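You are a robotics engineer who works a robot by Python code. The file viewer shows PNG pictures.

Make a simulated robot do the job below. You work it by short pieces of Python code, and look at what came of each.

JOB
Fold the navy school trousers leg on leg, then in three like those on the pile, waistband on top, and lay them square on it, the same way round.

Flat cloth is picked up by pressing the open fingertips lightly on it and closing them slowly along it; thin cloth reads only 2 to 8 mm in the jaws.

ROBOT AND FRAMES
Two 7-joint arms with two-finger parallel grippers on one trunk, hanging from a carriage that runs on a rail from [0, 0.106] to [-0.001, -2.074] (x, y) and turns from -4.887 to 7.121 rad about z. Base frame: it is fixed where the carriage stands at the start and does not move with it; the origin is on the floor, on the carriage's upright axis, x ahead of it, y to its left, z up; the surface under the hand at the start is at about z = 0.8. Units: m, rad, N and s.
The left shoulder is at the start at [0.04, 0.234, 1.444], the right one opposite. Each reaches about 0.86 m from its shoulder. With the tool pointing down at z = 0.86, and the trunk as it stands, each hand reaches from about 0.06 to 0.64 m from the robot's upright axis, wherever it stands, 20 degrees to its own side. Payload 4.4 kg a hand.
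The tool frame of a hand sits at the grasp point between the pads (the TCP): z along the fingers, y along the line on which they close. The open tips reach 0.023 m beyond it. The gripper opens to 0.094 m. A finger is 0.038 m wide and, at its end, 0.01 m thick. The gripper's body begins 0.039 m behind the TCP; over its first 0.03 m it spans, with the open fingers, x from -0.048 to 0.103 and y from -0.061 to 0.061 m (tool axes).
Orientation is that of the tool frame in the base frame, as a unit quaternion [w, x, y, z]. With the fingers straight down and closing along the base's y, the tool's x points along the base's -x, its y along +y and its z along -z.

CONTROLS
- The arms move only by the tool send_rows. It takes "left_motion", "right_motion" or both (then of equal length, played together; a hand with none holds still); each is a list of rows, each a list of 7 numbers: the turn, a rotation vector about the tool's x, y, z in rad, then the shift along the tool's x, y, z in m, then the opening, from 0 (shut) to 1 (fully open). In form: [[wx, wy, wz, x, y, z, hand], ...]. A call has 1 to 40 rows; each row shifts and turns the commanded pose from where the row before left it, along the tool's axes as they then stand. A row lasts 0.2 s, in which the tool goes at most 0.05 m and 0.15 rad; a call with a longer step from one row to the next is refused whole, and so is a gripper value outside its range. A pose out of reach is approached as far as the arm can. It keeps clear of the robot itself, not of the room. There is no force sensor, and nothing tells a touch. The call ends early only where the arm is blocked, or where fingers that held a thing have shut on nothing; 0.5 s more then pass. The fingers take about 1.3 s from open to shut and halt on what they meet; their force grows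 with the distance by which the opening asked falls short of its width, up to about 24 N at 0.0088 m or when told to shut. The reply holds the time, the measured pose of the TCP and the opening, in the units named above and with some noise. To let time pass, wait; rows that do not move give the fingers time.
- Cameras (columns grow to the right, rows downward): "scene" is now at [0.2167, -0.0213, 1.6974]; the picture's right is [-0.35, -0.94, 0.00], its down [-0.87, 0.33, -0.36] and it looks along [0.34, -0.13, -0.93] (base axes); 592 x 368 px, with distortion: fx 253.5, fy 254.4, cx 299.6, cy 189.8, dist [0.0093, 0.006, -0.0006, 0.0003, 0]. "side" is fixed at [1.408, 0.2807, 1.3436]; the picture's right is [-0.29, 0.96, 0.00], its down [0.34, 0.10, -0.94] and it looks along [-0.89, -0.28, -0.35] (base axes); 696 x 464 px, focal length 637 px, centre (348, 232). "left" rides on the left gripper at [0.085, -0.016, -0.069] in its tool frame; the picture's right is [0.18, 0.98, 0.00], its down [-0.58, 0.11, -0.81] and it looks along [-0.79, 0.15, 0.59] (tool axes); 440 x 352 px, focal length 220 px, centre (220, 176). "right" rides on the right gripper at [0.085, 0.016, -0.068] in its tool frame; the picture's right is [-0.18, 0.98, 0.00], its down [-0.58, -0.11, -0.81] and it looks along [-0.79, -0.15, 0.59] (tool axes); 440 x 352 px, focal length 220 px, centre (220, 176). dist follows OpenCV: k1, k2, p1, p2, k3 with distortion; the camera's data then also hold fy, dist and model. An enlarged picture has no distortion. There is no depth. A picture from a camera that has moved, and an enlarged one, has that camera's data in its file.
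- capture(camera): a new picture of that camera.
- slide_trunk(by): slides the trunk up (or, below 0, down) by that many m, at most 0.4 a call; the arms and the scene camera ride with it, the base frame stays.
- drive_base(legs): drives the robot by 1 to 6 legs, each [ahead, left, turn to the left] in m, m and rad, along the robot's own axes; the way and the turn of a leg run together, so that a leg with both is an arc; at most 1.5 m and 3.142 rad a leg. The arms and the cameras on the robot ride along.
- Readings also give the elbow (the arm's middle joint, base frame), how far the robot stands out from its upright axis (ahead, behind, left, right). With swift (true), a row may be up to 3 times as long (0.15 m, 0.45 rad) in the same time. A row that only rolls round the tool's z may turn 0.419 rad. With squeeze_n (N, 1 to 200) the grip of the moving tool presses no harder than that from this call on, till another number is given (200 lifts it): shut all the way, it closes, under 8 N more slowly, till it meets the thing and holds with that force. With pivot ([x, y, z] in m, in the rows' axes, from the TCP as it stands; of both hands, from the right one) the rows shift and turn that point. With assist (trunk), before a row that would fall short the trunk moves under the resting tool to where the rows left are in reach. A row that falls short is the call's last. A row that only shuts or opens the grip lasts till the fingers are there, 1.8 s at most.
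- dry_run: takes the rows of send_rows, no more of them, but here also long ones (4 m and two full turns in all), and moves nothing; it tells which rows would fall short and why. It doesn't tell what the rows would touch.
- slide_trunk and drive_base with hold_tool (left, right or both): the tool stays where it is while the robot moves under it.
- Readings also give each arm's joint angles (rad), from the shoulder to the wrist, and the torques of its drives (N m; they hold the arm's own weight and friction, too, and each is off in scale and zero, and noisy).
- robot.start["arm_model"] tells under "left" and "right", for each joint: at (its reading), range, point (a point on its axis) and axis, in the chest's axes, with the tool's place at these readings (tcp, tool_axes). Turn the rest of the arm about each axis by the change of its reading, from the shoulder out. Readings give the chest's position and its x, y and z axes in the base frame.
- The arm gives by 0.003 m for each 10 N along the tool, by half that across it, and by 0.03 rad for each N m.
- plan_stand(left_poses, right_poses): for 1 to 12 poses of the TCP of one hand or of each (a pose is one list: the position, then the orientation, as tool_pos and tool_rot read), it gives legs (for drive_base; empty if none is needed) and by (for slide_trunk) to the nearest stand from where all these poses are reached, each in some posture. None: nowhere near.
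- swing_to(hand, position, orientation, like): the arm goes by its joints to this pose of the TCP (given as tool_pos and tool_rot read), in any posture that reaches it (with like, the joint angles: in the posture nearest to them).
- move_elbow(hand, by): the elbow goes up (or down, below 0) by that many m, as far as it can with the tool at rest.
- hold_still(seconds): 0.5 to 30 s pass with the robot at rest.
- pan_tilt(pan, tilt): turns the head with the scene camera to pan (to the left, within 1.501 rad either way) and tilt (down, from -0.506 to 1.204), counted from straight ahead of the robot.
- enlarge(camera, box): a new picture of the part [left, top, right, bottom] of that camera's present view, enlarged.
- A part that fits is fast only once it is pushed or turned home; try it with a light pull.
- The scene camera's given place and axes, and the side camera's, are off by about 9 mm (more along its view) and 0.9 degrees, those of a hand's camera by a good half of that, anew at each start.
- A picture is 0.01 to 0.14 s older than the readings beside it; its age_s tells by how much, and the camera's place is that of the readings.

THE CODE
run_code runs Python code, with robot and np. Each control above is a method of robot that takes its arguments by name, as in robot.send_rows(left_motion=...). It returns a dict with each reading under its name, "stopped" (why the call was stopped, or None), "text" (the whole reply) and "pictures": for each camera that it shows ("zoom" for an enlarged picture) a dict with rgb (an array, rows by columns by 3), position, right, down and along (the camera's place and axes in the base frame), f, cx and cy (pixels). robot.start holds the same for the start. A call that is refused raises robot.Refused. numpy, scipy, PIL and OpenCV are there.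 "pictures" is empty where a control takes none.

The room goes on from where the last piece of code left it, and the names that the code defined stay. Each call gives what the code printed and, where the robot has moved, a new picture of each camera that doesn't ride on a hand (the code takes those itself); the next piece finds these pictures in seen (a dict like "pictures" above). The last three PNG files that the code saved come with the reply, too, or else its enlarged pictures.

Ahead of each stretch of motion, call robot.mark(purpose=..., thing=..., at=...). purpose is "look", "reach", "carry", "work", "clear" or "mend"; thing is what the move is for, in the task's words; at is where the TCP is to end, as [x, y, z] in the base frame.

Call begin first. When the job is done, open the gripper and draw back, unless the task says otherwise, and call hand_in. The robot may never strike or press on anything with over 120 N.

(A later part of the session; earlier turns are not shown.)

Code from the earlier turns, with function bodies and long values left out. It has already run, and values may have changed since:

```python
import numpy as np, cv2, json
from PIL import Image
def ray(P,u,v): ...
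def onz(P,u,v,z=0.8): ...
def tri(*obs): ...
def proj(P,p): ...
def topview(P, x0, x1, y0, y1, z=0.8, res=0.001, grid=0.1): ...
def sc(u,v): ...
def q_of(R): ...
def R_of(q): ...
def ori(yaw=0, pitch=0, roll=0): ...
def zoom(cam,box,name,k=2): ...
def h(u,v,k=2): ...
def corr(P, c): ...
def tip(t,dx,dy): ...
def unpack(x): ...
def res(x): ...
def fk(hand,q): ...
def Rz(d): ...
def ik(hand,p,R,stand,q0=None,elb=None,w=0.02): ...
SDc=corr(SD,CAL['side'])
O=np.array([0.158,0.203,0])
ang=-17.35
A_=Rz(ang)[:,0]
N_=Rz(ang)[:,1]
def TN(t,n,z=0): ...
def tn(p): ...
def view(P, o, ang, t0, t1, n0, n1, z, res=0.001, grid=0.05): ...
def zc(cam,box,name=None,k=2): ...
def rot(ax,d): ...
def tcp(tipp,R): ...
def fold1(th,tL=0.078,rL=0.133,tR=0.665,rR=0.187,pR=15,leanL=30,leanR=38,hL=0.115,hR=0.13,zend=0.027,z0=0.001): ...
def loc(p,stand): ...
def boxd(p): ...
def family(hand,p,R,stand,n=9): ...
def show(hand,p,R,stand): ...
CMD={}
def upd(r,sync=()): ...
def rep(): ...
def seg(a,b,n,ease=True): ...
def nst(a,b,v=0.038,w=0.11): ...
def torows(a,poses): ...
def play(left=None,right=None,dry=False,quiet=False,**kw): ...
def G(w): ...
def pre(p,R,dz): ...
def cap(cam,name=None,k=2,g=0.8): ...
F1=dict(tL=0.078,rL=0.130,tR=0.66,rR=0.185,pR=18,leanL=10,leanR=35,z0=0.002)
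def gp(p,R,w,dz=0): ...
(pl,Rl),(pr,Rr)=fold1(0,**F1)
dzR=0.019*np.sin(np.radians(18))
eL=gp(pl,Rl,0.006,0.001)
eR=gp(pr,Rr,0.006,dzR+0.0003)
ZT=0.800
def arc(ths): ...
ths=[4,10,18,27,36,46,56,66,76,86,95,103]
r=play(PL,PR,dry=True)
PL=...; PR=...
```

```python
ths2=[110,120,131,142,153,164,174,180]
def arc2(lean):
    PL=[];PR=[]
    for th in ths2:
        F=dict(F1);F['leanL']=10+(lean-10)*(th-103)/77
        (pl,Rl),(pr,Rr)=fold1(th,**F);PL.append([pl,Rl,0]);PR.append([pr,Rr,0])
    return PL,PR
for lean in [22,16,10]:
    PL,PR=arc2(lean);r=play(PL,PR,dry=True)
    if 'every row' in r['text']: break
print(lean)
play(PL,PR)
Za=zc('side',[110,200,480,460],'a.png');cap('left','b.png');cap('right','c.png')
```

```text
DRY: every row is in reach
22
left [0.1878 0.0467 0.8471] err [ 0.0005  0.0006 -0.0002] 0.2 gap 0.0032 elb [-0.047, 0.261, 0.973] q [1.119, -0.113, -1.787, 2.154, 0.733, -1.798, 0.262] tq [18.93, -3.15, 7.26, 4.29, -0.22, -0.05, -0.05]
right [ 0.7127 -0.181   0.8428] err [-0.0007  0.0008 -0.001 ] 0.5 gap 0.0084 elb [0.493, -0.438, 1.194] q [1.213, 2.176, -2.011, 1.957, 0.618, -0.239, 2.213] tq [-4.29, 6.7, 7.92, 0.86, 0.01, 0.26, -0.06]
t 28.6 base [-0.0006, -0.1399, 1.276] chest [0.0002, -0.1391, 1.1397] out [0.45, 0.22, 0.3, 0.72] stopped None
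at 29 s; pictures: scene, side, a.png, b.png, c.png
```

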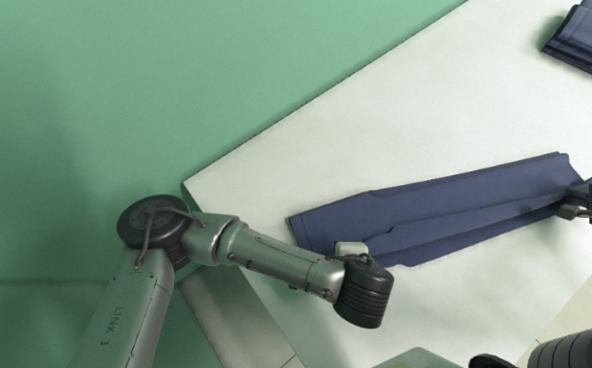

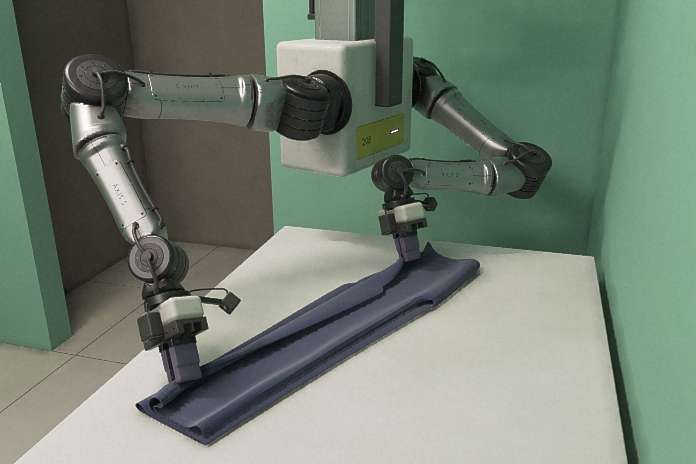

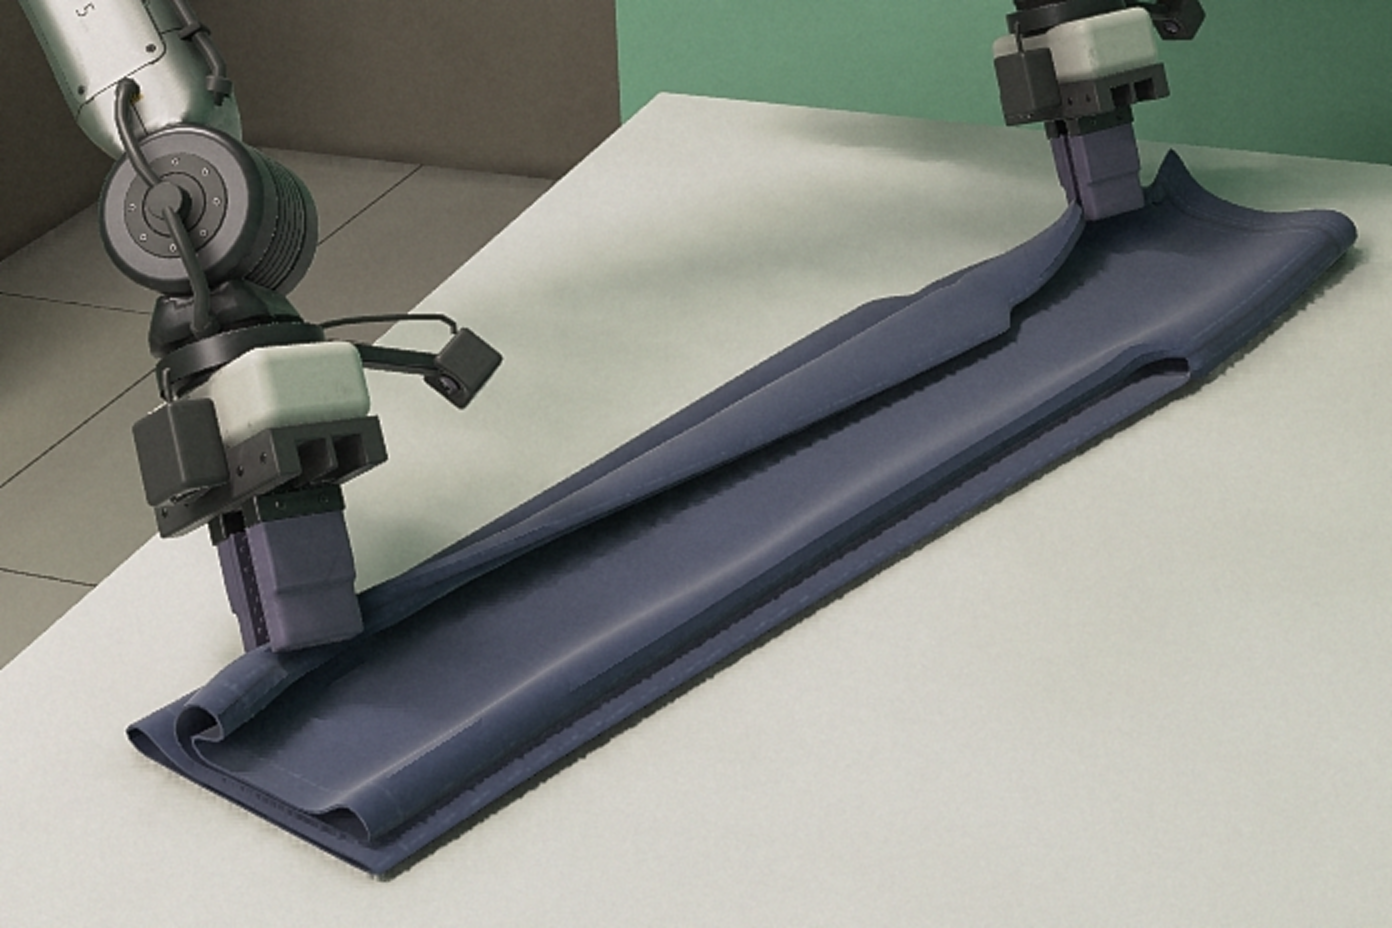

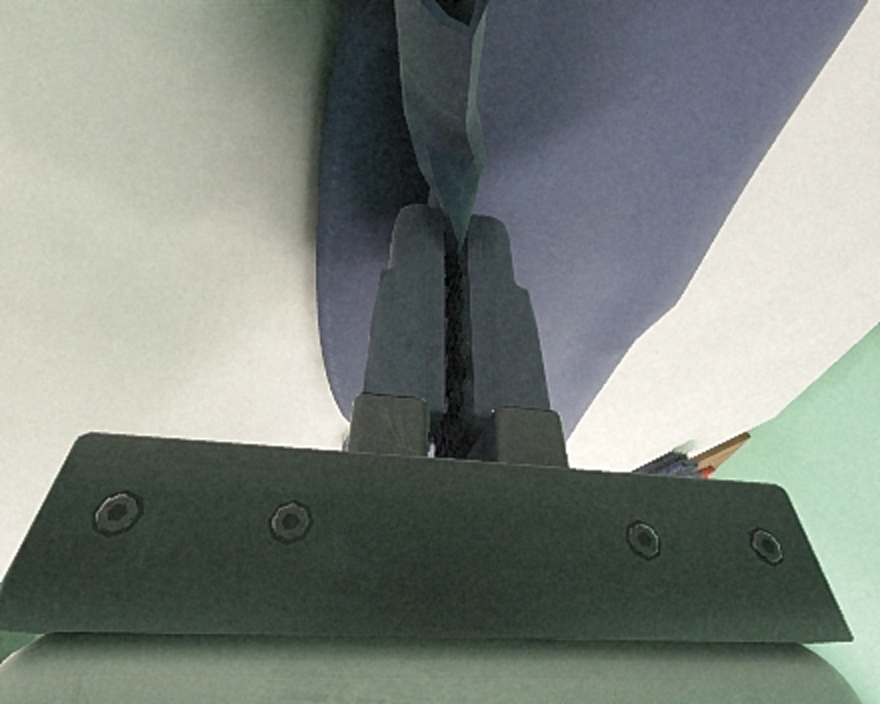

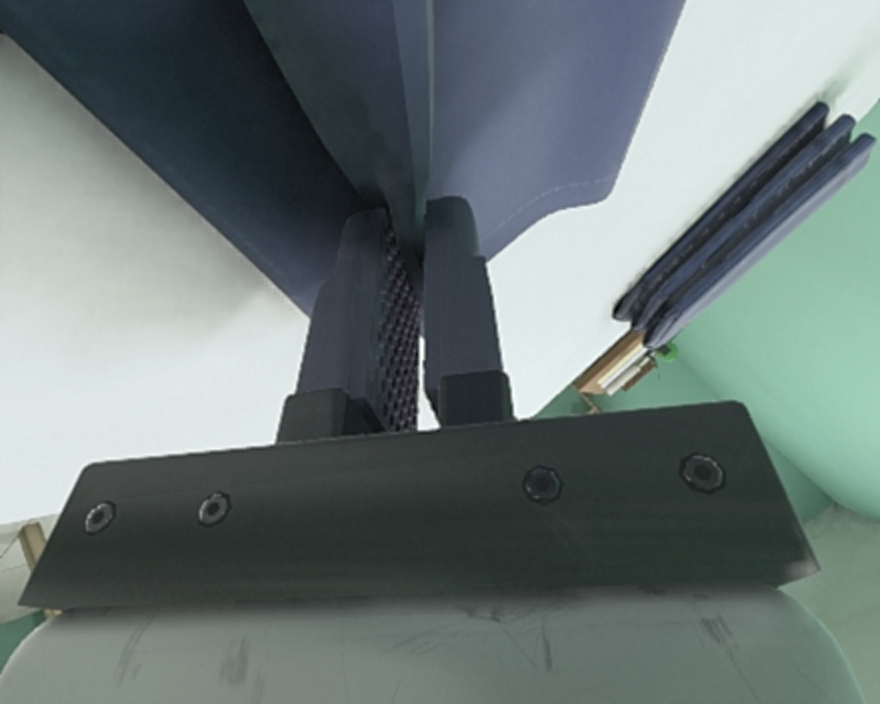

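```python
def outer(tp,R,w): return [tcp(tp-R[:,1]*w/2,R),R,G(w)]
def RLf(lean): 
    F=dict(F1);F['leanL']=lean;return fold1(180,**F)[0][1]
def RRf(lean): return rot(A_,lean)@ori(ang+1,18)
a=outer(TN(0.078,-0.131,0.031),RLf(18),0.022);b=outer(TN(0.066,-0.178,0.030),RLf(0),0.03);c=outer(TN(0.07,-0.18,0.075),RLf(-5),0.04)
PL=seg(CMD['left'],a,3,False)+seg(a,b,4,False)+seg(b,c,2,False)
a=outer(TN(0.652,-0.187,0.038),RRf(28),0.024);b=outer(TN(0.652,-0.238,0.036),RRf(10),0.03);c=outer(TN(0.66,-0.245,0.08),RRf(3),0.045)
PR=seg(CMD['right'],a,3,False)+seg(a,b,4,False)+seg(b,c,2,False)
r=play(PL,PR,dry=True)
if 'every row' in r['text']:
    robot.mark(purpose='clear',thing='navy trousers folded leg on leg',at=[float(x) for x in PL[-1][0]])
    play(PL,PR)
    Za=zc('side',[110,200,480,460],'a.png')
```

```text
DRY: every row is in reach
left [ 0.1601 -0.0038  0.8996] err [ 0.0003 -0.0003 -0.0001] 0.5 gap 0.0399 elb [-0.024, 0.268, 1.017] q [1.234, -0.168, -1.648, 2.149, 1.358, -1.703, 0.358] tq [20.01, -3.01, 7.73, 2.86, 0.11, 0.04, 0.0]
right [ 0.7    -0.2479  0.8993] err [-0.0014  0.0004 -0.0014] 0.3 gap 0.0454 elb [0.518, -0.31, 1.344] q [0.265, 2.251, -1.491, 2.014, 1.299, -0.283, 1.81] tq [-0.32, 19.33, 3.83, -1.11, 0.04, -0.01, -0.03]
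t 30.9 base [-0.0006, -0.1399, 1.276] chest [-0.0002, -0.1395, 1.1395] out [0.46, 0.09, 0.3, 0.73] stopped None
at 31 s; pictures: scene, side, a.png
```

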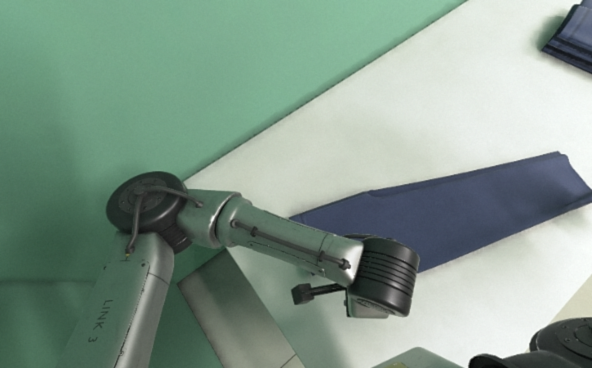

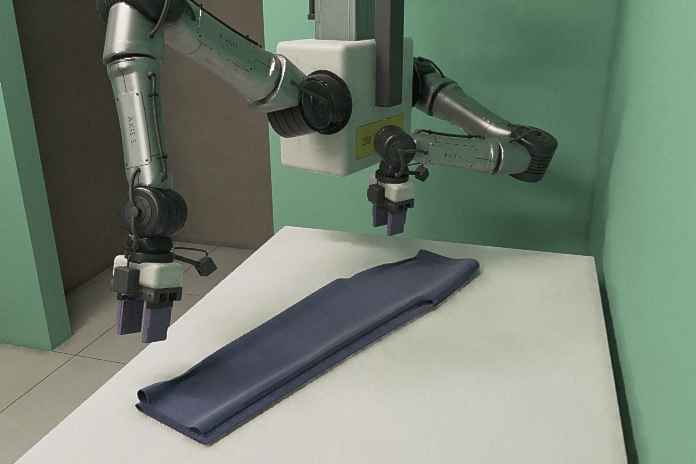

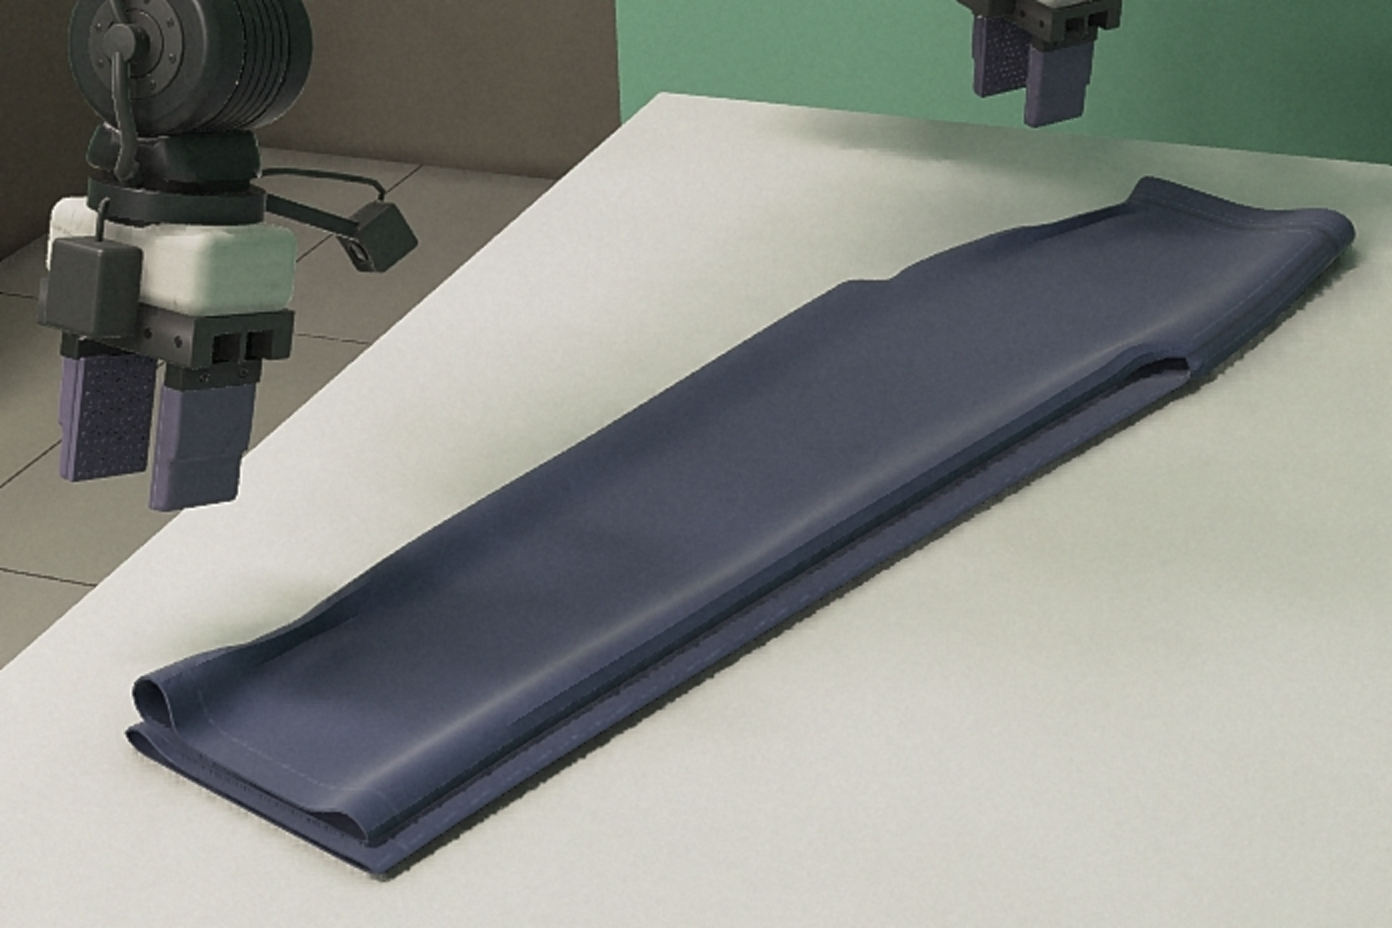

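```python
Zs=zc('scene',[270,100,592,303])
Image.fromarray(view(Zs,O,ang,-0.06,0.8,-0.28,0.08,ZT+0.012,res=0.0007)).save('a.png')
Image.fromarray(view(Za,O,ang,-0.06,0.8,-0.28,0.08,ZT+0.012,res=0.0007)).save('b.png')
Zh=zc('side',[120,370,240,450],'c.png')
```

```text
at 31 s; pictures: a.png, b.png, c.png
```

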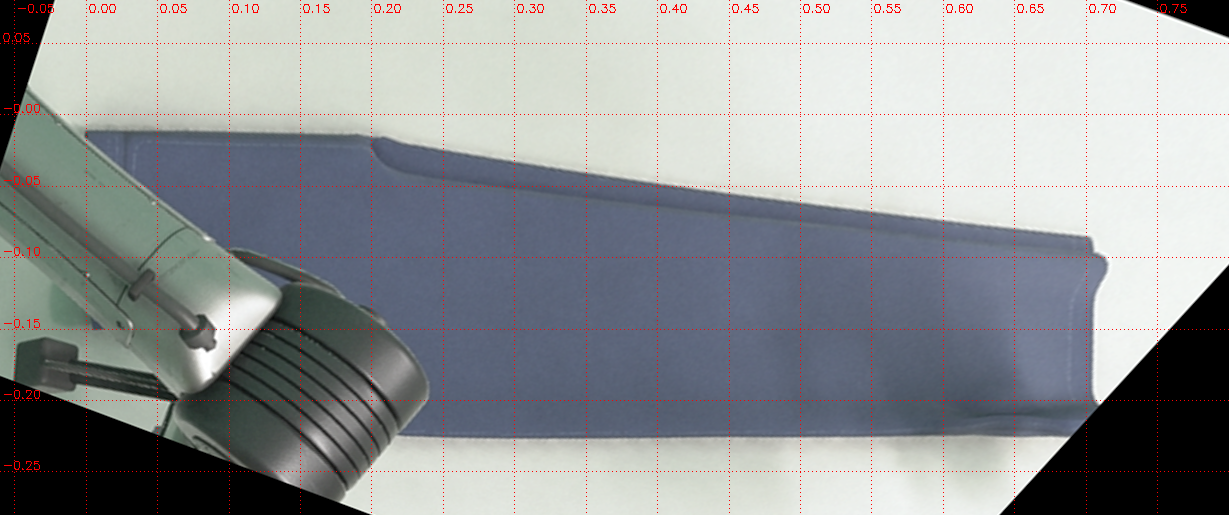

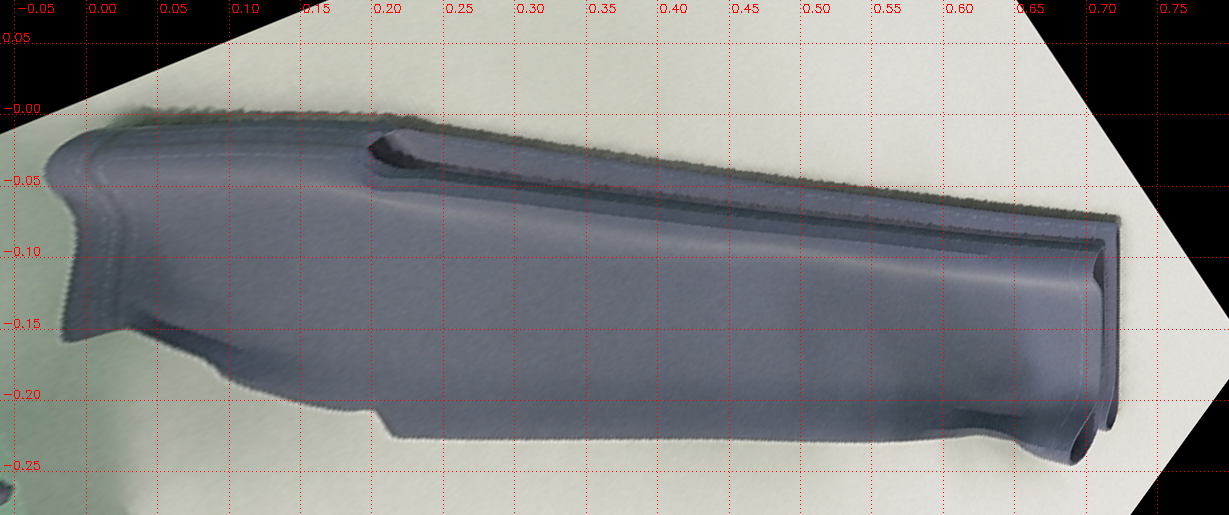

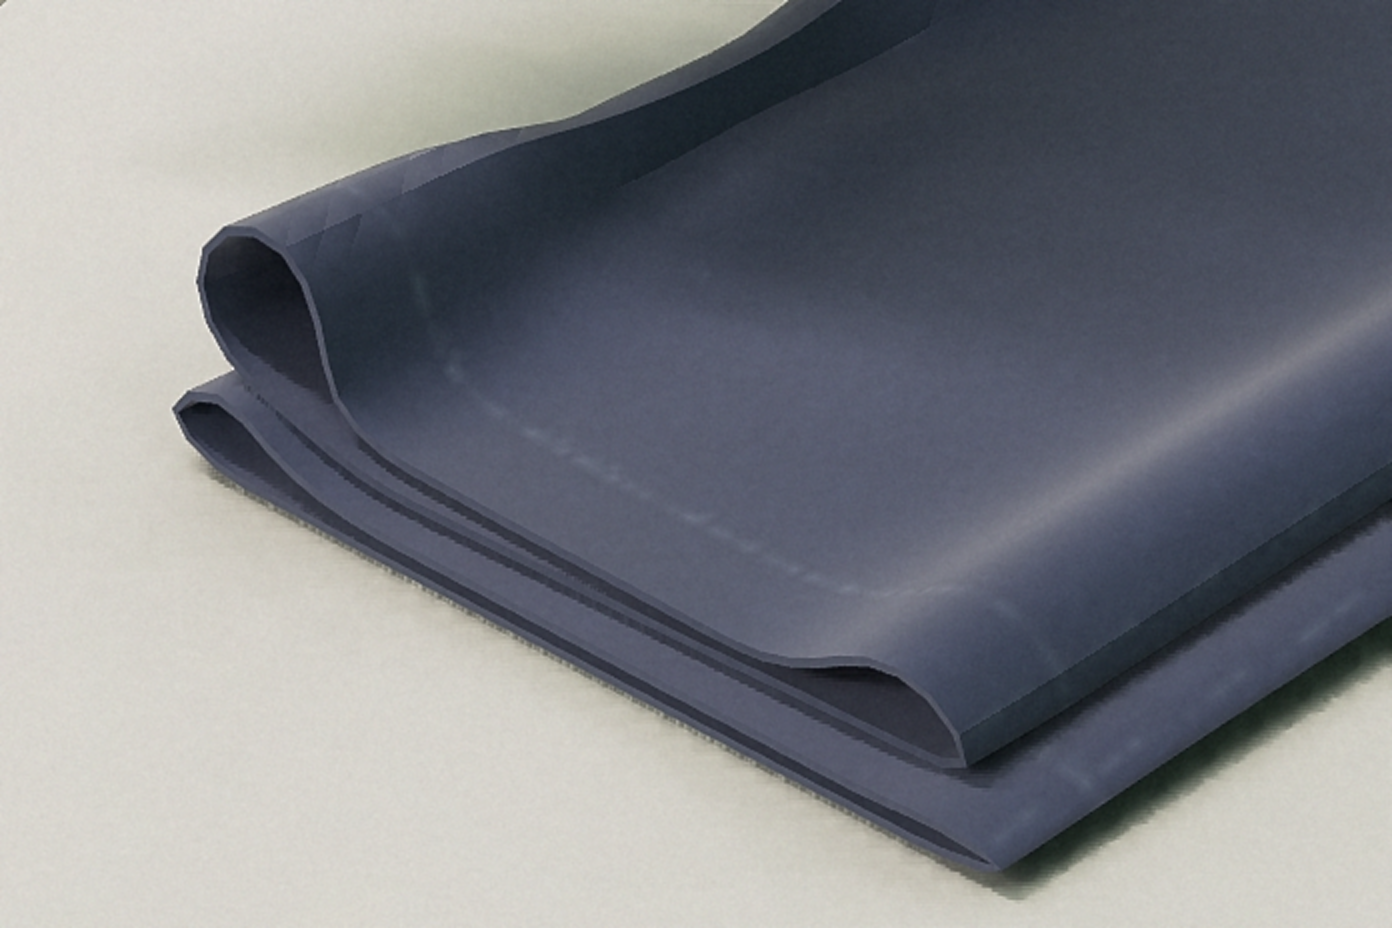

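```python
def Rf(yaw,lean):
    # jaws close along t (turned by yaw); lean>0: the hand's body leans toward +t
    return Rz(yaw)@rot(N_,lean)@ori(ang+90)
print(Rf(0,20)[:,2],Rf(0,0)[:,1],A_)
keys=[('hem',TN(0.70,-0.155),Rf(0,6)),('hem shut',TN(0.68,-0.155),Rf(0,20)),('top',TN(0.52,-0.145,0.13),Rf(-4,-15)),('hem end',TN(0.367,-0.133,0.03),Rf(-8,-50)),('exit',TN(0.31,-0.125,0.04),Rf(-8,-25)),
('waist',TN(0.02,-0.08),Rf(0,-8)),('waist shut',TN(0.04,-0.08),Rf(0,-20)),('top',TN(0.27,-0.1,0.19),Rf(-4,15)),('end',TN(0.475,-0.11,0.04),Rf(-8,50))]
for st in [(-0.14,73,1.28)]:
  for n,p,R in keys:
    F=family('right',tcp(p,R),R,st,n=6)
    print(n,len(F),[ (f[0].round(2).tolist(),f[2].round(2).tolist()) for f in (F[:1]+F[-1:])])
```

```text
[-0.3265  0.102  -0.9397] [-0.9545  0.2982  0.    ] [ 0.9545 -0.2982 -0.    ]
hem 6 [([0.49, -0.26, 1.02], [-0.14, 0.74, 0.78, 1.06, 0.68, -1.62, -0.89]), ([0.59, -0.27, 1.21], [-0.32, 1.44, -0.54, 1.06, 2.05, -0.84, -0.72])]
hem shut 6 [([0.51, -0.25, 1.04], [-0.08, 0.81, 0.71, 0.88, 0.85, -1.74, -0.94]), ([0.59, -0.26, 1.18], [-0.08, 1.36, -0.71, 0.88, 2.25, -1.11, -0.93])]
top 6 [([0.43, -0.35, 1.01], [2.64, 2.51, -2.47, 2.17, 0.57, -1.91, -0.11]), ([0.57, -0.35, 1.29], [1.27, 1.84, -1.92, 2.17, 0.99, -1.15, 0.61])]
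hem end 6 [([0.57, -0.15, 1.11], [0.61, 1.06, -1.6, 2.12, 0.53, -2.01, 1.43]), ([0.56, 0.0, 1.19], [1.34, 0.8, -2.57, 2.12, 0.89, -1.63, 1.87])]
exit 6 [([0.45, -0.29, 0.99], [-0.27, 0.7, -0.32, 2.28, 0.2, -2.01, 0.71]), ([0.58, -0.03, 1.23], [1.48, 0.91, -2.57, 2.28, 0.8, -1.31, 1.82])]
waist 6 [([0.36, -0.1, 0.93], [0.25, 0.33, -1.03, 1.99, 0.33, -1.94, 1.11]), ([0.32, 0.19, 1.24], [1.53, -0.02, -2.57, 1.99, 1.09, -0.83, 2.23])]
waist shut 6 [([0.4, -0.03, 0.97], [0.51, 0.38, -1.36, 1.94, 0.52, -2.01, 1.38]), ([0.3, 0.2, 1.23], [1.51, -0.07, -2.57, 1.94, 1.27, -0.99, 2.13])]
top 6 [([0.6, -0.25, 1.26], [0.68, 1.56, -1.13, 2.49, 1.35, -1.08, 0.99]), ([0.6, -0.25, 1.26], [0.64, 1.57, -1.09, 2.49, 1.35, -1.08, 0.99])]
end 6 [([0.43, -0.27, 0.97], [-0.21, 0.54, 0.71, 1.41, 1.35, -2.01, -0.34]), ([0.59, -0.27, 1.21], [-0.32, 1.45, -0.58, 1.41, 2.68, -1.04, -0.77])]
at 31 s; pictures: none, as the robot has not moved
```

```python
def padpose(inner_tip,R,w,side):
    # inner_tip: middle of the inner pad's tip edge; the other finger lies toward side*tool y
    return [tcp(np.array(inner_tip)+side*R[:,1]*w/2,R),R,G(w)]
NH=-0.155
preR=padpose(TN(0.674,NH,0.03),Rf(0,6),0.052,-1)
robot.mark(purpose='reach',thing='both hems of the navy trousers',at=[float(x) for x in preR[0]])
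r=robot.slide_trunk(by=0.16,hold_tool='right');upd(r,['left','right']);rep()
parkL=[np.array([0.27,0.31,1.06]),ori(20),1.0]
midR=padpose(TN(0.674,NH,0.06),Rf(0,6),0.052,-1)
n=14
PL=seg(CMD['left'],parkL,n+2);PR=seg(CMD['right'],midR,n)+seg(midR,preR,2)
r=play(PL,PR,dry=True)
if 'every row' in r['text']:
    play(PL,PR)
    R1=cap('right','a.png');Zh=zc('side',[100,350,250,450],'b.png');Zs=zc('scene',[230,90,560,298],'c.png')
```

```text
left [ 0.1602 -0.0038  1.0594] err [0. 0. 0.] 0.0 gap 0.0399 elb [-0.024, 0.268, 1.176] q [1.232, -0.168, -1.648, 2.149, 1.356, -1.703, 0.358] tq [19.94, -2.84, 7.36, 2.62, 0.08, 0.11, -0.03]
right [ 0.7002 -0.248   0.8991] err [0. 0. 0.] 0.0 gap 0.0454 elb [0.571, -0.329, 1.358] q [0.635, 1.864, -1.873, 1.794, 0.714, -0.379, 2.279] tq [-0.48, 17.0, 4.58, 0.5, 0.03, -0.25, -0.1]
t 33.9 base [-0.0006, -0.1399, 1.276] chest [0.0002, -0.1392, 1.2997] out [0.46, 0.09, 0.3, 0.73] stopped None
DRY: every row is in reach
left [0.2709 0.3098 1.0594] err [ 0.0009 -0.0002 -0.0006] 0.4 gap 0.092 elb [-0.056, 0.297, 1.212] q [1.319, -0.061, -1.452, 1.288, 1.295, -1.627, 0.396] tq [31.3, -1.89, 7.3, 2.4, -0.01, 0.09, -0.06]
right [ 0.7828 -0.155   0.8506] err [ 0.0007 -0.0006  0.0004] 0.2 gap 0.0515 elb [0.6, -0.251, 1.255] q [0.559, 1.51, -1.592, 1.082, 2.293, -0.749, -0.806] tq [5.43, 19.89, 4.67, -1.77, 0.06, -0.12, 0.07]
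t 37.5 base [-0.0006, -0.1399, 1.276] chest [0.0002, -0.1392, 1.3008] out [0.57, 0.09, 0.3, 0.83] stopped None
at 38 s; pictures: scene, side, a.png, b.png, c.png
```

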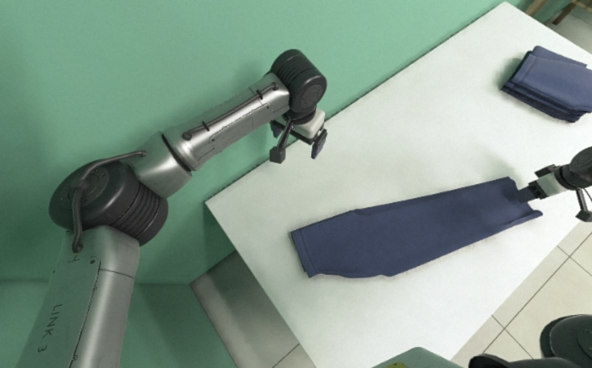

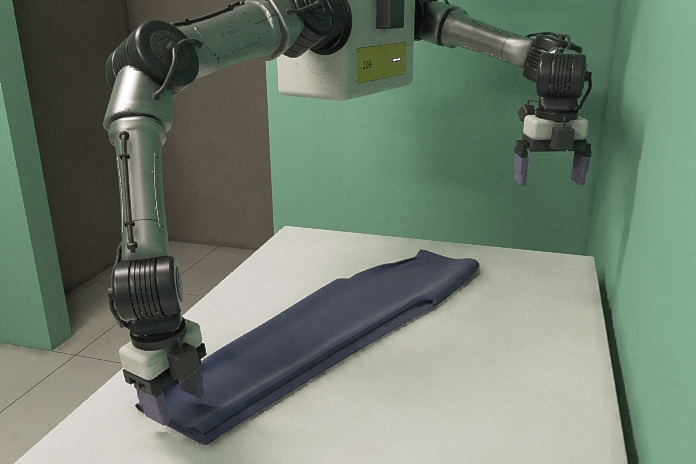

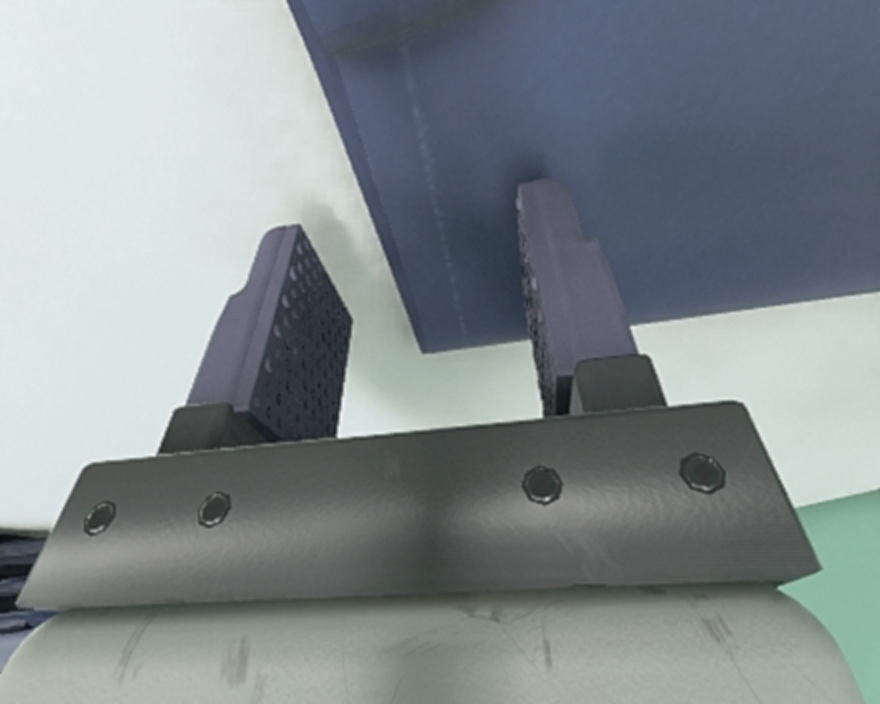

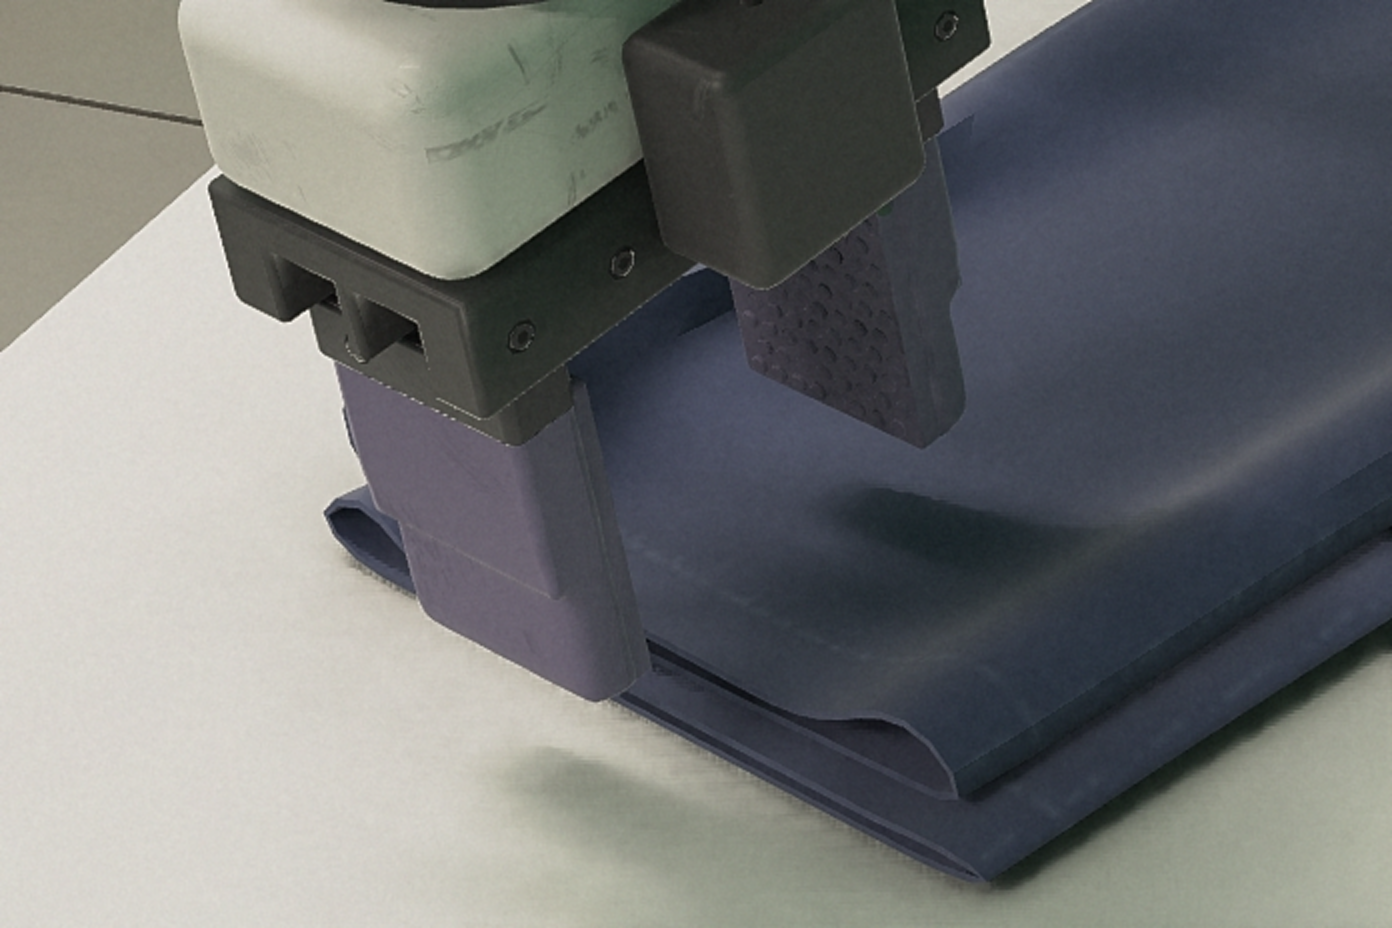

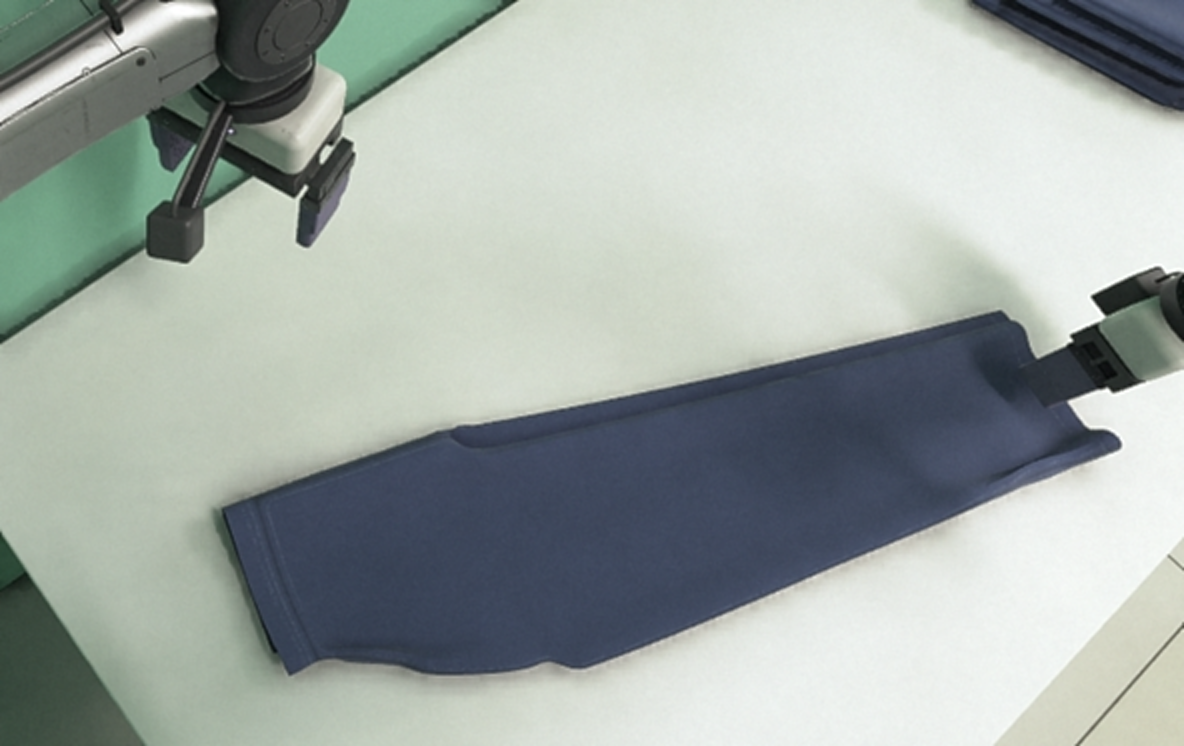

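```python
dn=padpose(TN(0.674,NH,0.0042),Rf(0,6),0.052,-1)
PR=seg(CMD['right'],dn,4)
play(None,PR)
cap('right','a.png')
PR=[]
for w in [0.047,0.042,0.037,0.032,0.027,0.022,0.017,0.013]:
    tilt=min(np.degrees(np.arcsin(0.0052/w)),18)
    PR.append(padpose(TN(0.674,NH,0.0045),Rf(0,tilt),w,-1))
PR.append([PR[-1][0],PR[-1][1],0])
play(None,PR)
R1=cap('right','b.png');Zh=zc('side',[100,350,250,450],'c.png')
```

```text
left [0.2716 0.3096 1.0595] err [ 0.0016 -0.0004 -0.0005] 0.3 gap 0.092 elb [-0.055, 0.297, 1.212] q [1.319, -0.063, -1.452, 1.288, 1.293, -1.627, 0.396] tq [30.47, -1.9, 7.45, 2.48, 0.02, 0.08, -0.02]
right [ 0.7826 -0.1552  0.8264] err [ 0.0005 -0.0008  0.002 ] 0.2 gap 0.0507 elb [0.599, -0.24, 1.234] q [0.52, 1.449, -1.592, 1.007, 2.347, -0.73, -0.855] tq [3.99, 18.97, 3.66, -2.09, -0.14, 0.27, 0.05]
t 38.7 base [-0.0006, -0.1399, 1.276] chest [0.0004, -0.1391, 1.301] out [0.57, 0.09, 0.3, 0.83] stopped None
left [0.2722 0.3094 1.0595] err [ 0.0022 -0.0006 -0.0005] 0.3 gap 0.092 elb [-0.055, 0.297, 1.212] q [1.319, -0.063, -1.452, 1.288, 1.293, -1.627, 0.396] tq [31.15, -2.06, 7.55, 2.56, 0.06, 0.01, -0.01]
right [ 0.7694 -0.1505  0.8272] err [ 0.0016 -0.0006  0.0028] 0.2 gap 0.007 elb [0.596, -0.231, 1.213] q [0.471, 1.386, -1.536, 0.855, 2.555, -0.977, -1.042] tq [4.67, 17.56, 3.32, -0.94, 0.16, -0.34, 0.03]
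t 45.6 base [-0.0006, -0.1399, 1.276] chest [0.0009, -0.1393, 1.3008] out [0.57, 0.09, 0.3, 0.85] stopped None
at 46 s; pictures: scene, side, a.png, b.png, c.png
```

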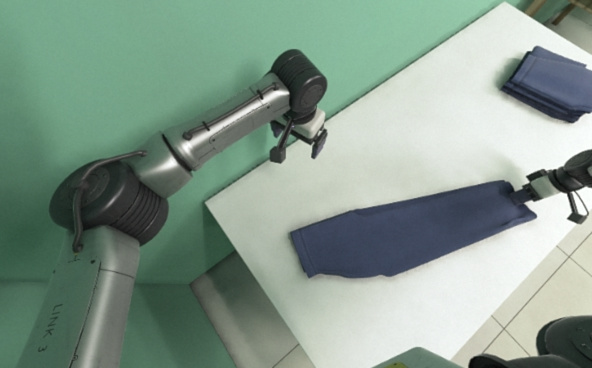

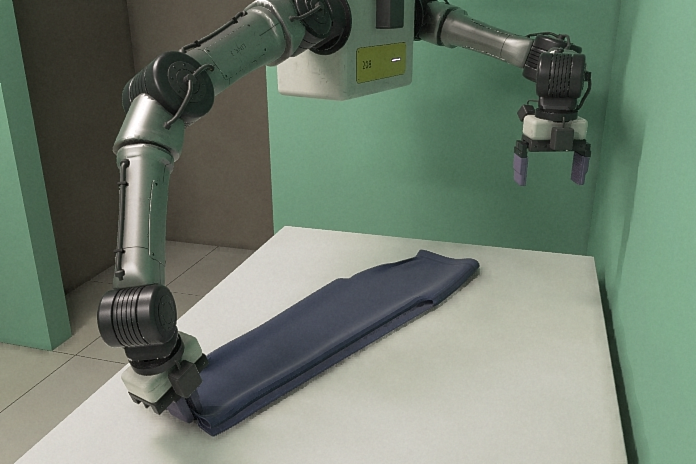

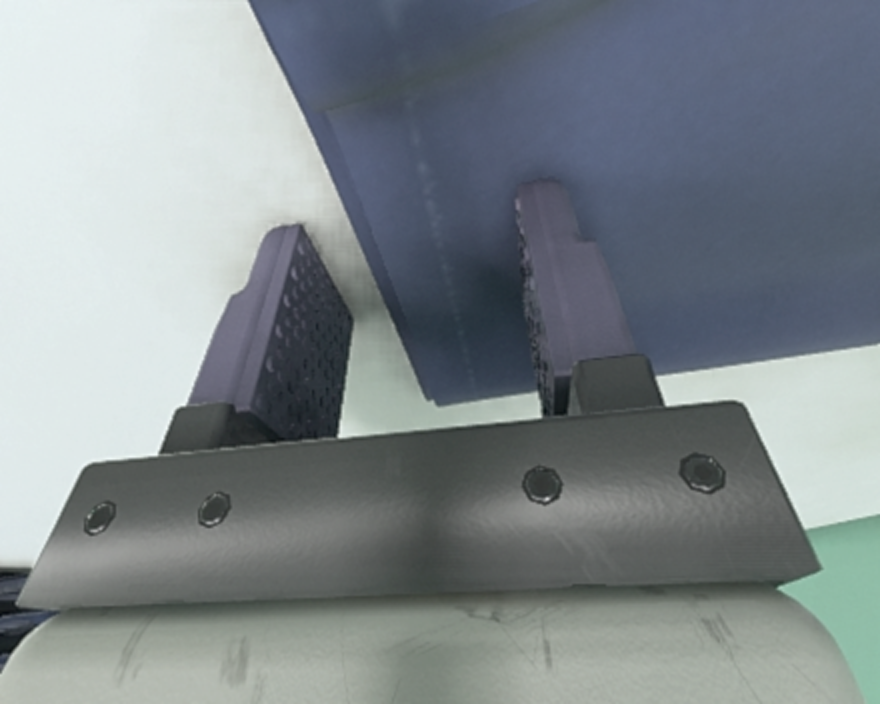

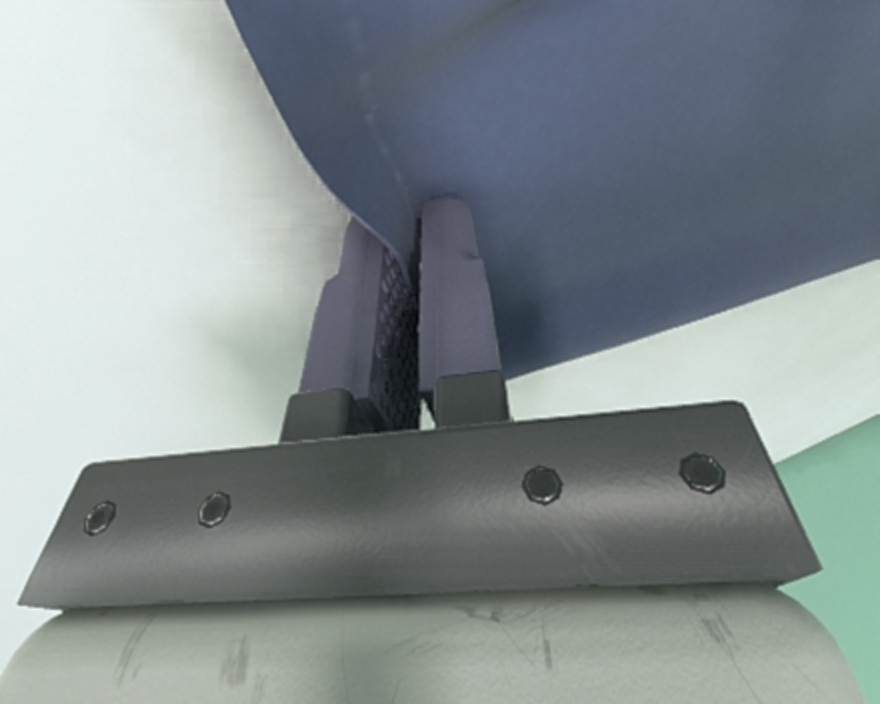

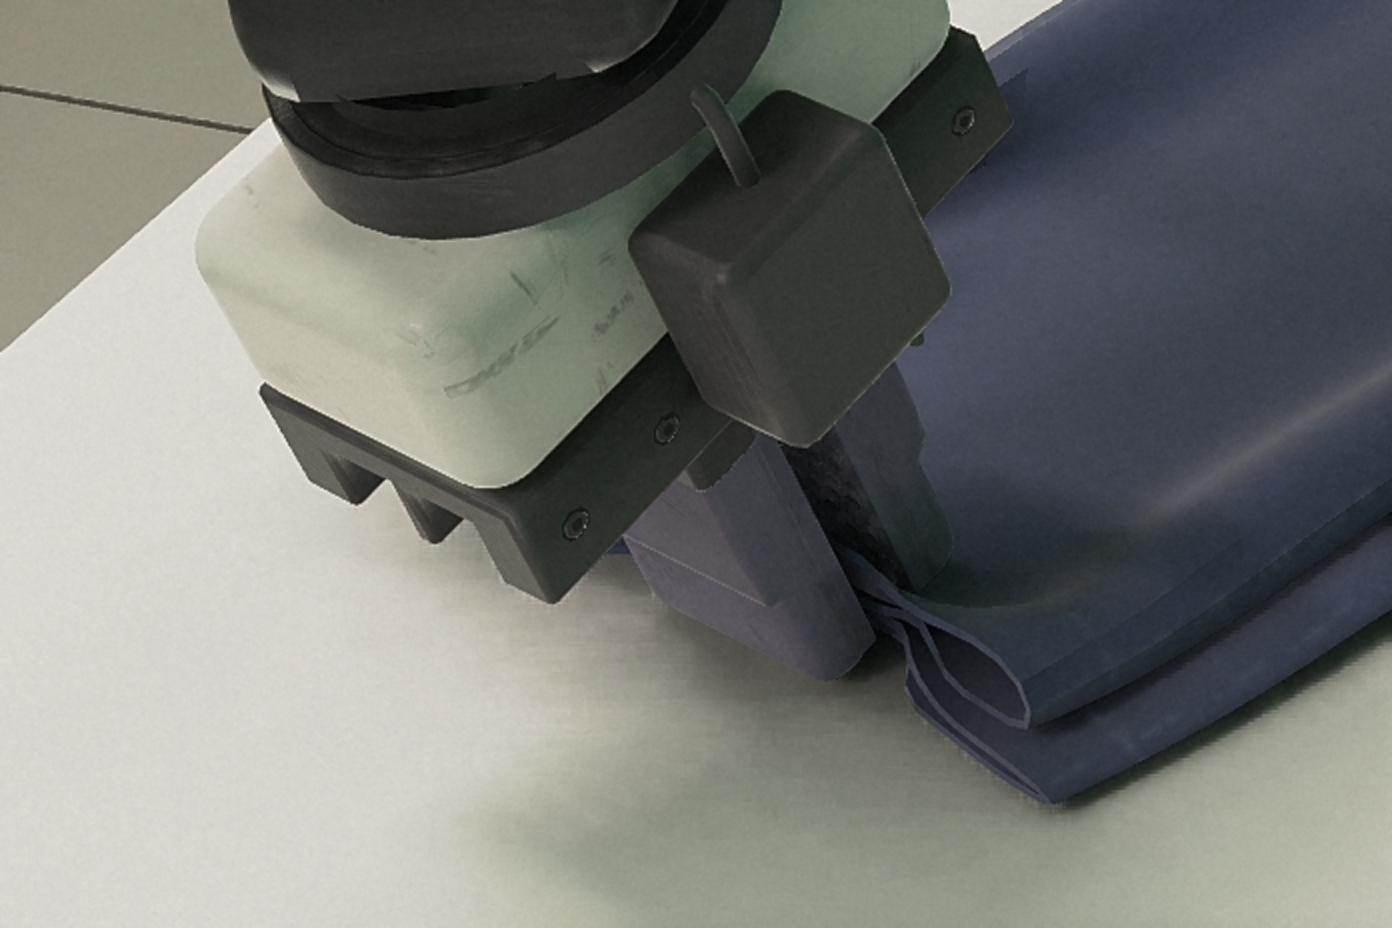

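```python
def sm(x): x=np.clip(x,0,1);return x*x*(3-2*x)
def arcfold(t0,t1,n0,n1,H,z0,z1,l0,l1,yaw,ths):
    out=[]
    for th in ths:
        f=th/180;c=(1-np.cos(np.radians(th)))/2
        R=Rf(yaw*c,l0+(l1-l0)*(0.5*f+0.5*sm(f)))
        out.append([tcp(TN(t0+(t1-t0)*c,n0+(n1-n0)*c,z0+(z1-z0)*f+(H-z1/2)*np.sin(np.radians(th))),R),R,0])
    return out
ths=[4,11,20,30,41,53,65,77,89,101,113,125,137,149,160,169,176,180]
PR=arcfold(0.680,0.372,NH,NH+0.020,0.138,0.004,0.032,18,-48,-8,ths)
r=play(None,PR,dry=True)
if 'every row' in r['text']:
    robot.mark(purpose='work',thing='fold the hem third of the navy trousers',at=[float(x) for x in PR[-1][0]])
    play(None,PR)
    R1=cap('right','a.png');Zh=zc('side',[200,240,500,440],'b.png');Zs=zc('scene',[270,140,510,291],'c.png')
```

```text
DRY: every row is in reach
left [0.2712 0.3099 1.0596] err [ 0.0012 -0.0001 -0.0004] 0.3 gap 0.092 elb [-0.055, 0.297, 1.212] q [1.319, -0.063, -1.45, 1.288, 1.295, -1.628, 0.396] tq [30.76, -1.89, 7.62, 2.73, 0.06, 0.06, 0.01]
right [ 0.4575 -0.0297  0.8475] err [ 0.0001 -0.0002  0.0001] 0.3 gap 0.0053 elb [0.562, -0.169, 1.114] q [0.454, 1.063, -1.44, 2.082, 0.457, -1.962, 1.347] tq [8.19, 9.62, 5.19, 6.22, -0.15, -0.8, -0.11]
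t 49.7 base [-0.0006, -0.1399, 1.276] chest [0.0002, -0.1391, 1.3003] out [0.57, 0.09, 0.3, 0.62] stopped None
at 50 s; pictures: scene, side, a.png, b.png, c.png
```

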